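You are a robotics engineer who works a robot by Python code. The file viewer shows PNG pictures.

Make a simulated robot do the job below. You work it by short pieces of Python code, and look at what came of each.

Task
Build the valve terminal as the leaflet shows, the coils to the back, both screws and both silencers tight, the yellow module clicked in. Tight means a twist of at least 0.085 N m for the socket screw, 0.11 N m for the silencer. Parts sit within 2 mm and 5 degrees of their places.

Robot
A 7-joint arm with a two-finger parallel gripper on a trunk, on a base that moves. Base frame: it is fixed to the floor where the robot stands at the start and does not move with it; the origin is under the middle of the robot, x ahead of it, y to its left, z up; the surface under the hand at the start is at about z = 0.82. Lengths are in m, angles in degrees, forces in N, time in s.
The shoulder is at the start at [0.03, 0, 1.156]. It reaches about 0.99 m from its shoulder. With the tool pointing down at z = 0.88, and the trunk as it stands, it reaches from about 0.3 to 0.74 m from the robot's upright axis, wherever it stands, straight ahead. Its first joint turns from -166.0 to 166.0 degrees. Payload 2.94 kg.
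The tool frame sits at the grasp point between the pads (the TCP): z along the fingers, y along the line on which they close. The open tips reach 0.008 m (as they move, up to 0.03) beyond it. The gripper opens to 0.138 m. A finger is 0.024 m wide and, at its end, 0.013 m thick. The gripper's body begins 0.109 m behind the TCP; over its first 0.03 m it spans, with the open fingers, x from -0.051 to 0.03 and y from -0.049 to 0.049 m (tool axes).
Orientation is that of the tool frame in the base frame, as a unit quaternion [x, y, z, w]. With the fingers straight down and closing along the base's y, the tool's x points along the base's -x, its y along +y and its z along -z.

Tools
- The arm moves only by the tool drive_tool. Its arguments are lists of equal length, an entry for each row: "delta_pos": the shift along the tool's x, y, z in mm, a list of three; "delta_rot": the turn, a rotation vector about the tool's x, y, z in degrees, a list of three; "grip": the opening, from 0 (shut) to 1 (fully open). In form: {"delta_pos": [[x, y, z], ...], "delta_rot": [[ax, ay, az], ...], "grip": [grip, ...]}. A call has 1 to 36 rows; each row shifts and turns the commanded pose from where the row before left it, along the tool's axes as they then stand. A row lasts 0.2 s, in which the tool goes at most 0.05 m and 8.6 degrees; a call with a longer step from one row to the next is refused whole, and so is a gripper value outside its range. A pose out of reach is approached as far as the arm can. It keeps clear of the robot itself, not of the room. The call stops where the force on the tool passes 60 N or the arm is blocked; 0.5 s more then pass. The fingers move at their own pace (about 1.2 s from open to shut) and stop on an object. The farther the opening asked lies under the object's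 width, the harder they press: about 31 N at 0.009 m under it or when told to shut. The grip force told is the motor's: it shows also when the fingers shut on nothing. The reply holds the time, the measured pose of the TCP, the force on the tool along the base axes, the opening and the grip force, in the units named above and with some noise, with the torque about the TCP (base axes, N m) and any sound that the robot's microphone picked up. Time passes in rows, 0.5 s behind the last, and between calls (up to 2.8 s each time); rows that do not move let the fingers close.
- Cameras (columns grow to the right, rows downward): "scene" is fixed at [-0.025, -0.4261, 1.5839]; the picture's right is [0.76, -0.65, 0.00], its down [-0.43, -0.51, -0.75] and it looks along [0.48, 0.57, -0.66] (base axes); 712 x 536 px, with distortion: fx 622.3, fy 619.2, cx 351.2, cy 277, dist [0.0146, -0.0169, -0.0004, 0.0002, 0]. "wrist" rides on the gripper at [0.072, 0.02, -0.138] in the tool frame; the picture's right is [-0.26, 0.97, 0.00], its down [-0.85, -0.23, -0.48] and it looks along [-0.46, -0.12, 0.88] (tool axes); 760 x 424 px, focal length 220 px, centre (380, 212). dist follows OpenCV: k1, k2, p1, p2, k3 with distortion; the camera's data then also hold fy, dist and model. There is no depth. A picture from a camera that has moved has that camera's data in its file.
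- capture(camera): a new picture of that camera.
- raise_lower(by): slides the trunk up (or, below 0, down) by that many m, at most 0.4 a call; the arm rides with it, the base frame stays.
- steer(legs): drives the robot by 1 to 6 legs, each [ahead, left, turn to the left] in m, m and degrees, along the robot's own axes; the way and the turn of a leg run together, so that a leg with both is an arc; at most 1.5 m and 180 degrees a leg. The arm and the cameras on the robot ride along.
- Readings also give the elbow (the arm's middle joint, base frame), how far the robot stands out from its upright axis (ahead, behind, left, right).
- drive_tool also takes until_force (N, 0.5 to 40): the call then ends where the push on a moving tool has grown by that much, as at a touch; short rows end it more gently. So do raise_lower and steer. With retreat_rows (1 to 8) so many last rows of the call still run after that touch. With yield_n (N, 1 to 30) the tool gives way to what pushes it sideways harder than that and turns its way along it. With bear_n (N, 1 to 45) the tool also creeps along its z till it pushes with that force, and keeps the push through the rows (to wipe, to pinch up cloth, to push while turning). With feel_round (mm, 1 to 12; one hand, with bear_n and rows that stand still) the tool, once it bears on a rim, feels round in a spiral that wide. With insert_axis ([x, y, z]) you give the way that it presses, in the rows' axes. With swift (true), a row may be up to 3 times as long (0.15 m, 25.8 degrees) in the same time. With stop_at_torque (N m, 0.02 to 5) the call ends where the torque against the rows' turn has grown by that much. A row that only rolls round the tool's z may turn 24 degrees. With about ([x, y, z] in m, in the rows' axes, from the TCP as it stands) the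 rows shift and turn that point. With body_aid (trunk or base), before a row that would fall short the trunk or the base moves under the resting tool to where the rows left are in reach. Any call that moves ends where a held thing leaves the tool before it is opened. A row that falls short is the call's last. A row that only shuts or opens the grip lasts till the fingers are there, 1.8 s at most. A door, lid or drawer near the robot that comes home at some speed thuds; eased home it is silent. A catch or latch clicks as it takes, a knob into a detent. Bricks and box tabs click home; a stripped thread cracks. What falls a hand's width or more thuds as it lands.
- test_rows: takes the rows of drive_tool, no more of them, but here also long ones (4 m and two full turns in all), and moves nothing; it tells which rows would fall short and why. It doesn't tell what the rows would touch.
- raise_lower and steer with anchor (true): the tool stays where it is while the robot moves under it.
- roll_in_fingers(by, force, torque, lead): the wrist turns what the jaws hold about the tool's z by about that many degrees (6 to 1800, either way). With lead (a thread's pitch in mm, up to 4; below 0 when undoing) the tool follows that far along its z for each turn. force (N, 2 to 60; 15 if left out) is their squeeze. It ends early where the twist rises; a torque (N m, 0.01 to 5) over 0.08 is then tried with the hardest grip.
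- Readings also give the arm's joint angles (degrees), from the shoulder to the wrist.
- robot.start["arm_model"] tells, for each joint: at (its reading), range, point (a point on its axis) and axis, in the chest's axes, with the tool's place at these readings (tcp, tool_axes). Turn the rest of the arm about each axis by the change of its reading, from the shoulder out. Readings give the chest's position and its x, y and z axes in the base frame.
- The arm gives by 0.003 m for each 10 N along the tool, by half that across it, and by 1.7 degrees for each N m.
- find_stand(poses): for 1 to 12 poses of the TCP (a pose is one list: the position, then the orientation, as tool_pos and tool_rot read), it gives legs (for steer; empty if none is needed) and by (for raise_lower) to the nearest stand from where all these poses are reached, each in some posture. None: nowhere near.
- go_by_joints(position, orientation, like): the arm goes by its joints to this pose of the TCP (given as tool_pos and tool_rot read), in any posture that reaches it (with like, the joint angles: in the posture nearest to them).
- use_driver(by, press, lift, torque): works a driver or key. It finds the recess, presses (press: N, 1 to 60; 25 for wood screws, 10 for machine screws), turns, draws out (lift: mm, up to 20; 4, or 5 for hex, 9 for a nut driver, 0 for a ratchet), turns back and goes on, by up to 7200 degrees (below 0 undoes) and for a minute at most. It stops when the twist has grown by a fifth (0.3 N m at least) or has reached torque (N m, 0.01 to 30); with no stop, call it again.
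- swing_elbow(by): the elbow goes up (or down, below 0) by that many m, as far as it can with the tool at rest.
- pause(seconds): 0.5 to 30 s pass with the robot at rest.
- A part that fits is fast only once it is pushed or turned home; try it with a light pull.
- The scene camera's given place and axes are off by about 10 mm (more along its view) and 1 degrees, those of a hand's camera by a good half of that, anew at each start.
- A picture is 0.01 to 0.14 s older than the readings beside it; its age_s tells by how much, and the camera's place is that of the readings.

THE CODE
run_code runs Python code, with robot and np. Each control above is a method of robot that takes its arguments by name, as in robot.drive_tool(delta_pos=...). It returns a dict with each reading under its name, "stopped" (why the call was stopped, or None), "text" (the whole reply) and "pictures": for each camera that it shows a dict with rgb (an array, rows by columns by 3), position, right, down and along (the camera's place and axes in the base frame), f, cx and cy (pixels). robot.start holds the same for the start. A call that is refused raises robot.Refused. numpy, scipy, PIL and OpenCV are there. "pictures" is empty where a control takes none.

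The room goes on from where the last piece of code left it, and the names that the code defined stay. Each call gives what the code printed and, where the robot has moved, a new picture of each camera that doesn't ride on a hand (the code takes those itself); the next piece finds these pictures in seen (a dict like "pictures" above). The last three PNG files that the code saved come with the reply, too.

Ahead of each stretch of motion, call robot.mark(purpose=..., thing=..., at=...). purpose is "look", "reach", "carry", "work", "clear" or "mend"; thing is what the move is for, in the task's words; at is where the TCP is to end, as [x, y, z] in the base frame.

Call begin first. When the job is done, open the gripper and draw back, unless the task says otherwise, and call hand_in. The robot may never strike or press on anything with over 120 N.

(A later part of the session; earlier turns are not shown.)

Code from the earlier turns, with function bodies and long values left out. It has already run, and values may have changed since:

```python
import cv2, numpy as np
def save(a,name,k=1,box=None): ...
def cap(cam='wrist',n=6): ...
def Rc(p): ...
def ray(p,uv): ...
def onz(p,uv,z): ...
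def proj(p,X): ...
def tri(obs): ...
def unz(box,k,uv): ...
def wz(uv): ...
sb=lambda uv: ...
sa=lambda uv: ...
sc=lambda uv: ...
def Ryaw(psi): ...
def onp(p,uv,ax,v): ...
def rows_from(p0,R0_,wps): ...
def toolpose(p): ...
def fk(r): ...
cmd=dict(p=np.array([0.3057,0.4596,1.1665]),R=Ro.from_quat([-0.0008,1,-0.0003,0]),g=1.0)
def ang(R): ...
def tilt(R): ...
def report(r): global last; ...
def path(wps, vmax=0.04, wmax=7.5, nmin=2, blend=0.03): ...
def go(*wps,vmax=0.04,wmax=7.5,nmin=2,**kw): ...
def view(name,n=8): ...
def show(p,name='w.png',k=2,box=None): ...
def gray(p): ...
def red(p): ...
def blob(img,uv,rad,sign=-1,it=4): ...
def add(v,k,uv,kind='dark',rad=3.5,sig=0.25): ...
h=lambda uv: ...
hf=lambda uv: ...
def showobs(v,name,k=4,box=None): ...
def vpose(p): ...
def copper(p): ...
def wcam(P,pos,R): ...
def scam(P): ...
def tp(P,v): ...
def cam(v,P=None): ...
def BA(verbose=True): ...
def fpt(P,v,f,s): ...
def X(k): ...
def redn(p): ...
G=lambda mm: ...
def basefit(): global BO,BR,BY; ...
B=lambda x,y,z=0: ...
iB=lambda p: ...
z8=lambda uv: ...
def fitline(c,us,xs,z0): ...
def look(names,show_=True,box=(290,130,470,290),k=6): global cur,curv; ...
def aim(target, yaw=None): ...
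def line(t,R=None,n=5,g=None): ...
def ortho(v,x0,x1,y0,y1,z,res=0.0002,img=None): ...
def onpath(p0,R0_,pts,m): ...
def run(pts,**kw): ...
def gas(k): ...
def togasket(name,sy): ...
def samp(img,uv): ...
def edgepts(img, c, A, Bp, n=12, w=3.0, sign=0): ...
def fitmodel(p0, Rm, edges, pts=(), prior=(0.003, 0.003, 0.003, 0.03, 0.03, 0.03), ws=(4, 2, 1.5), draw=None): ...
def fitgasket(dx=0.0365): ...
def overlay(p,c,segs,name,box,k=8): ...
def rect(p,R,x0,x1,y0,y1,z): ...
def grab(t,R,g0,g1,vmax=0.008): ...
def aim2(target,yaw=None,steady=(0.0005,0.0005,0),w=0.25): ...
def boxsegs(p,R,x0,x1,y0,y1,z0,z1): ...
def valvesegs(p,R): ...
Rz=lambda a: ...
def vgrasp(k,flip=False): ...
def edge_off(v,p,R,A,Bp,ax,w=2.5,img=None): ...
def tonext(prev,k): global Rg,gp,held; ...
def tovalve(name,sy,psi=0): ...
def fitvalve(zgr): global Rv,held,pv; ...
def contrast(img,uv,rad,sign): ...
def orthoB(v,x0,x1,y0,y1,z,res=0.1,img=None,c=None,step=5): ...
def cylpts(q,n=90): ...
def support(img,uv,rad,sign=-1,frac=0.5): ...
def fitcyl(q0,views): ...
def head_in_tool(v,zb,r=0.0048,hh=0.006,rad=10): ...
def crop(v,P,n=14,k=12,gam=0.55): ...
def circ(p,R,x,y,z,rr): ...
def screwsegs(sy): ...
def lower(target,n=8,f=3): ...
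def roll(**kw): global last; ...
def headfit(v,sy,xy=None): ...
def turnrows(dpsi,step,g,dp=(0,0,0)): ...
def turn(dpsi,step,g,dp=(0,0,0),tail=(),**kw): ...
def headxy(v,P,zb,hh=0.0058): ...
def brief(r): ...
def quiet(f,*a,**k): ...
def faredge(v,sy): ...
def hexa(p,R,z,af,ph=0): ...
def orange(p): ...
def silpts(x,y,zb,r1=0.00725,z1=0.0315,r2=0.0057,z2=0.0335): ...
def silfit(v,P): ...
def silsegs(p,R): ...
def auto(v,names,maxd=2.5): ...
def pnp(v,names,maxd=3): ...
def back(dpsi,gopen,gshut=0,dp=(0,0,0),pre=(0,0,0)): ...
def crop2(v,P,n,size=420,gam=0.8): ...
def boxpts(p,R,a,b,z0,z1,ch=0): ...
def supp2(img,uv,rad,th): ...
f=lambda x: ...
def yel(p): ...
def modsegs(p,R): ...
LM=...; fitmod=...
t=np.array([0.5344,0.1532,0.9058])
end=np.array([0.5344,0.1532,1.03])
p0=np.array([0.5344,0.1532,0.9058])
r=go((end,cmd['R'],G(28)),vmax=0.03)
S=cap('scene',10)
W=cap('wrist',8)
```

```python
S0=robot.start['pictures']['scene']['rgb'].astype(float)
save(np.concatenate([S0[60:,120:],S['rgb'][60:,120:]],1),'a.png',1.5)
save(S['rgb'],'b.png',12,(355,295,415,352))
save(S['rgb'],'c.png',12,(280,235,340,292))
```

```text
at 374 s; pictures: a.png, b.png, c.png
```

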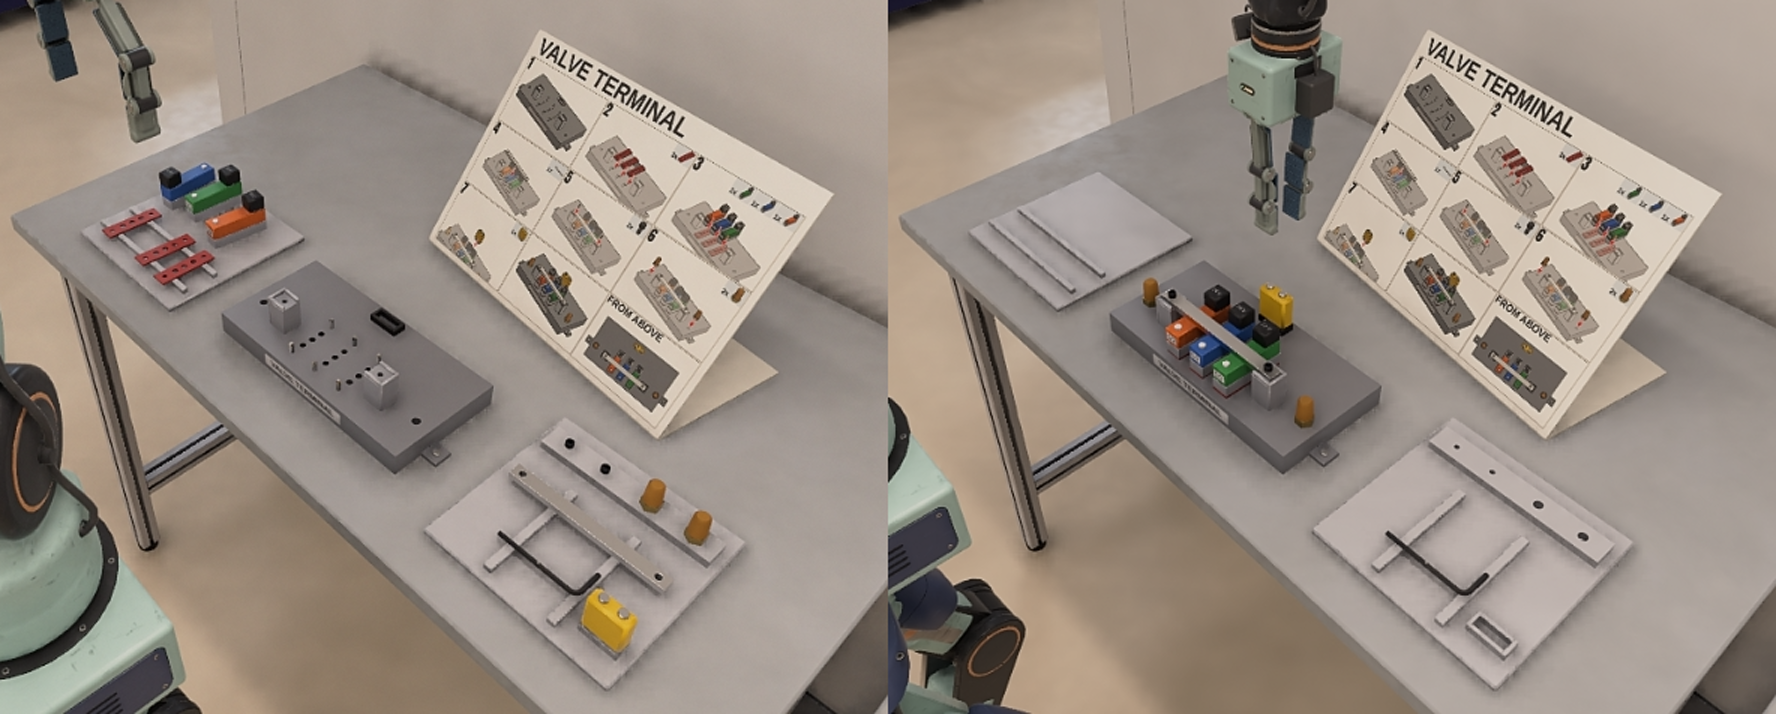

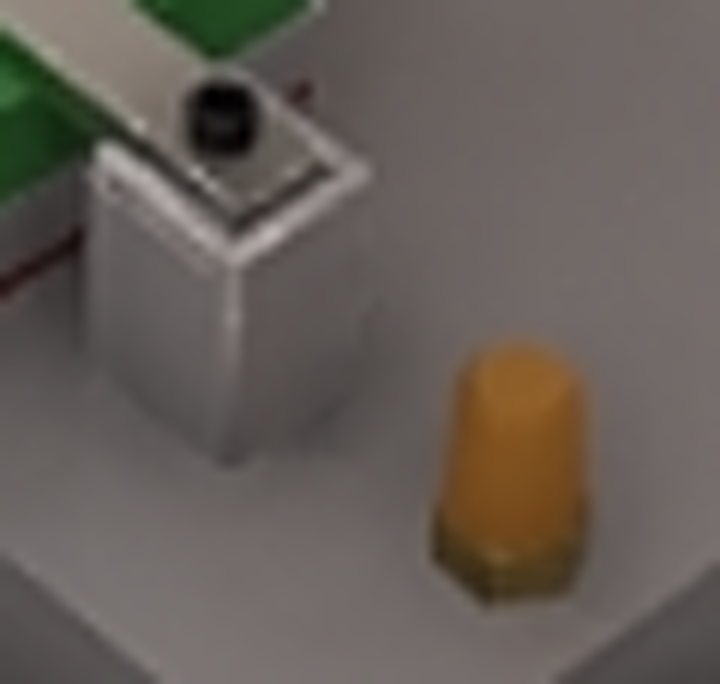

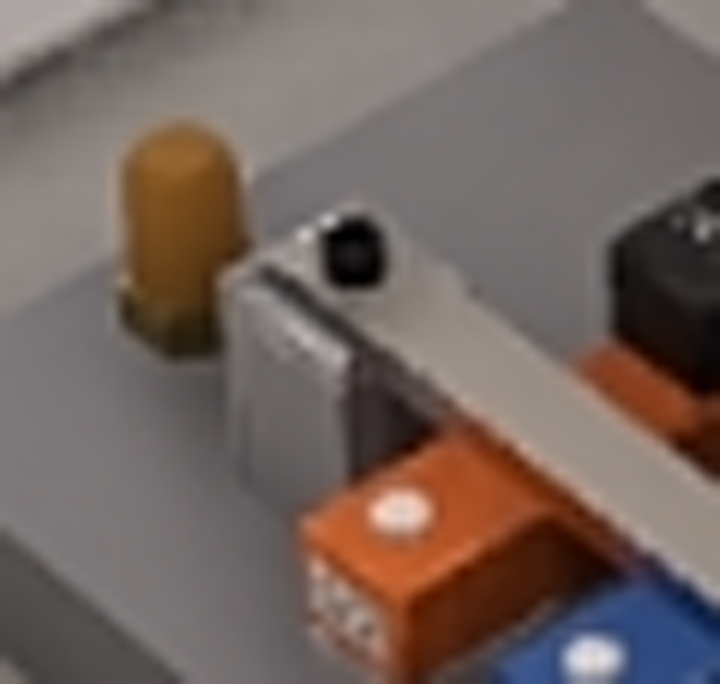

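Request:
hand_in()

```text
Handed in.
```

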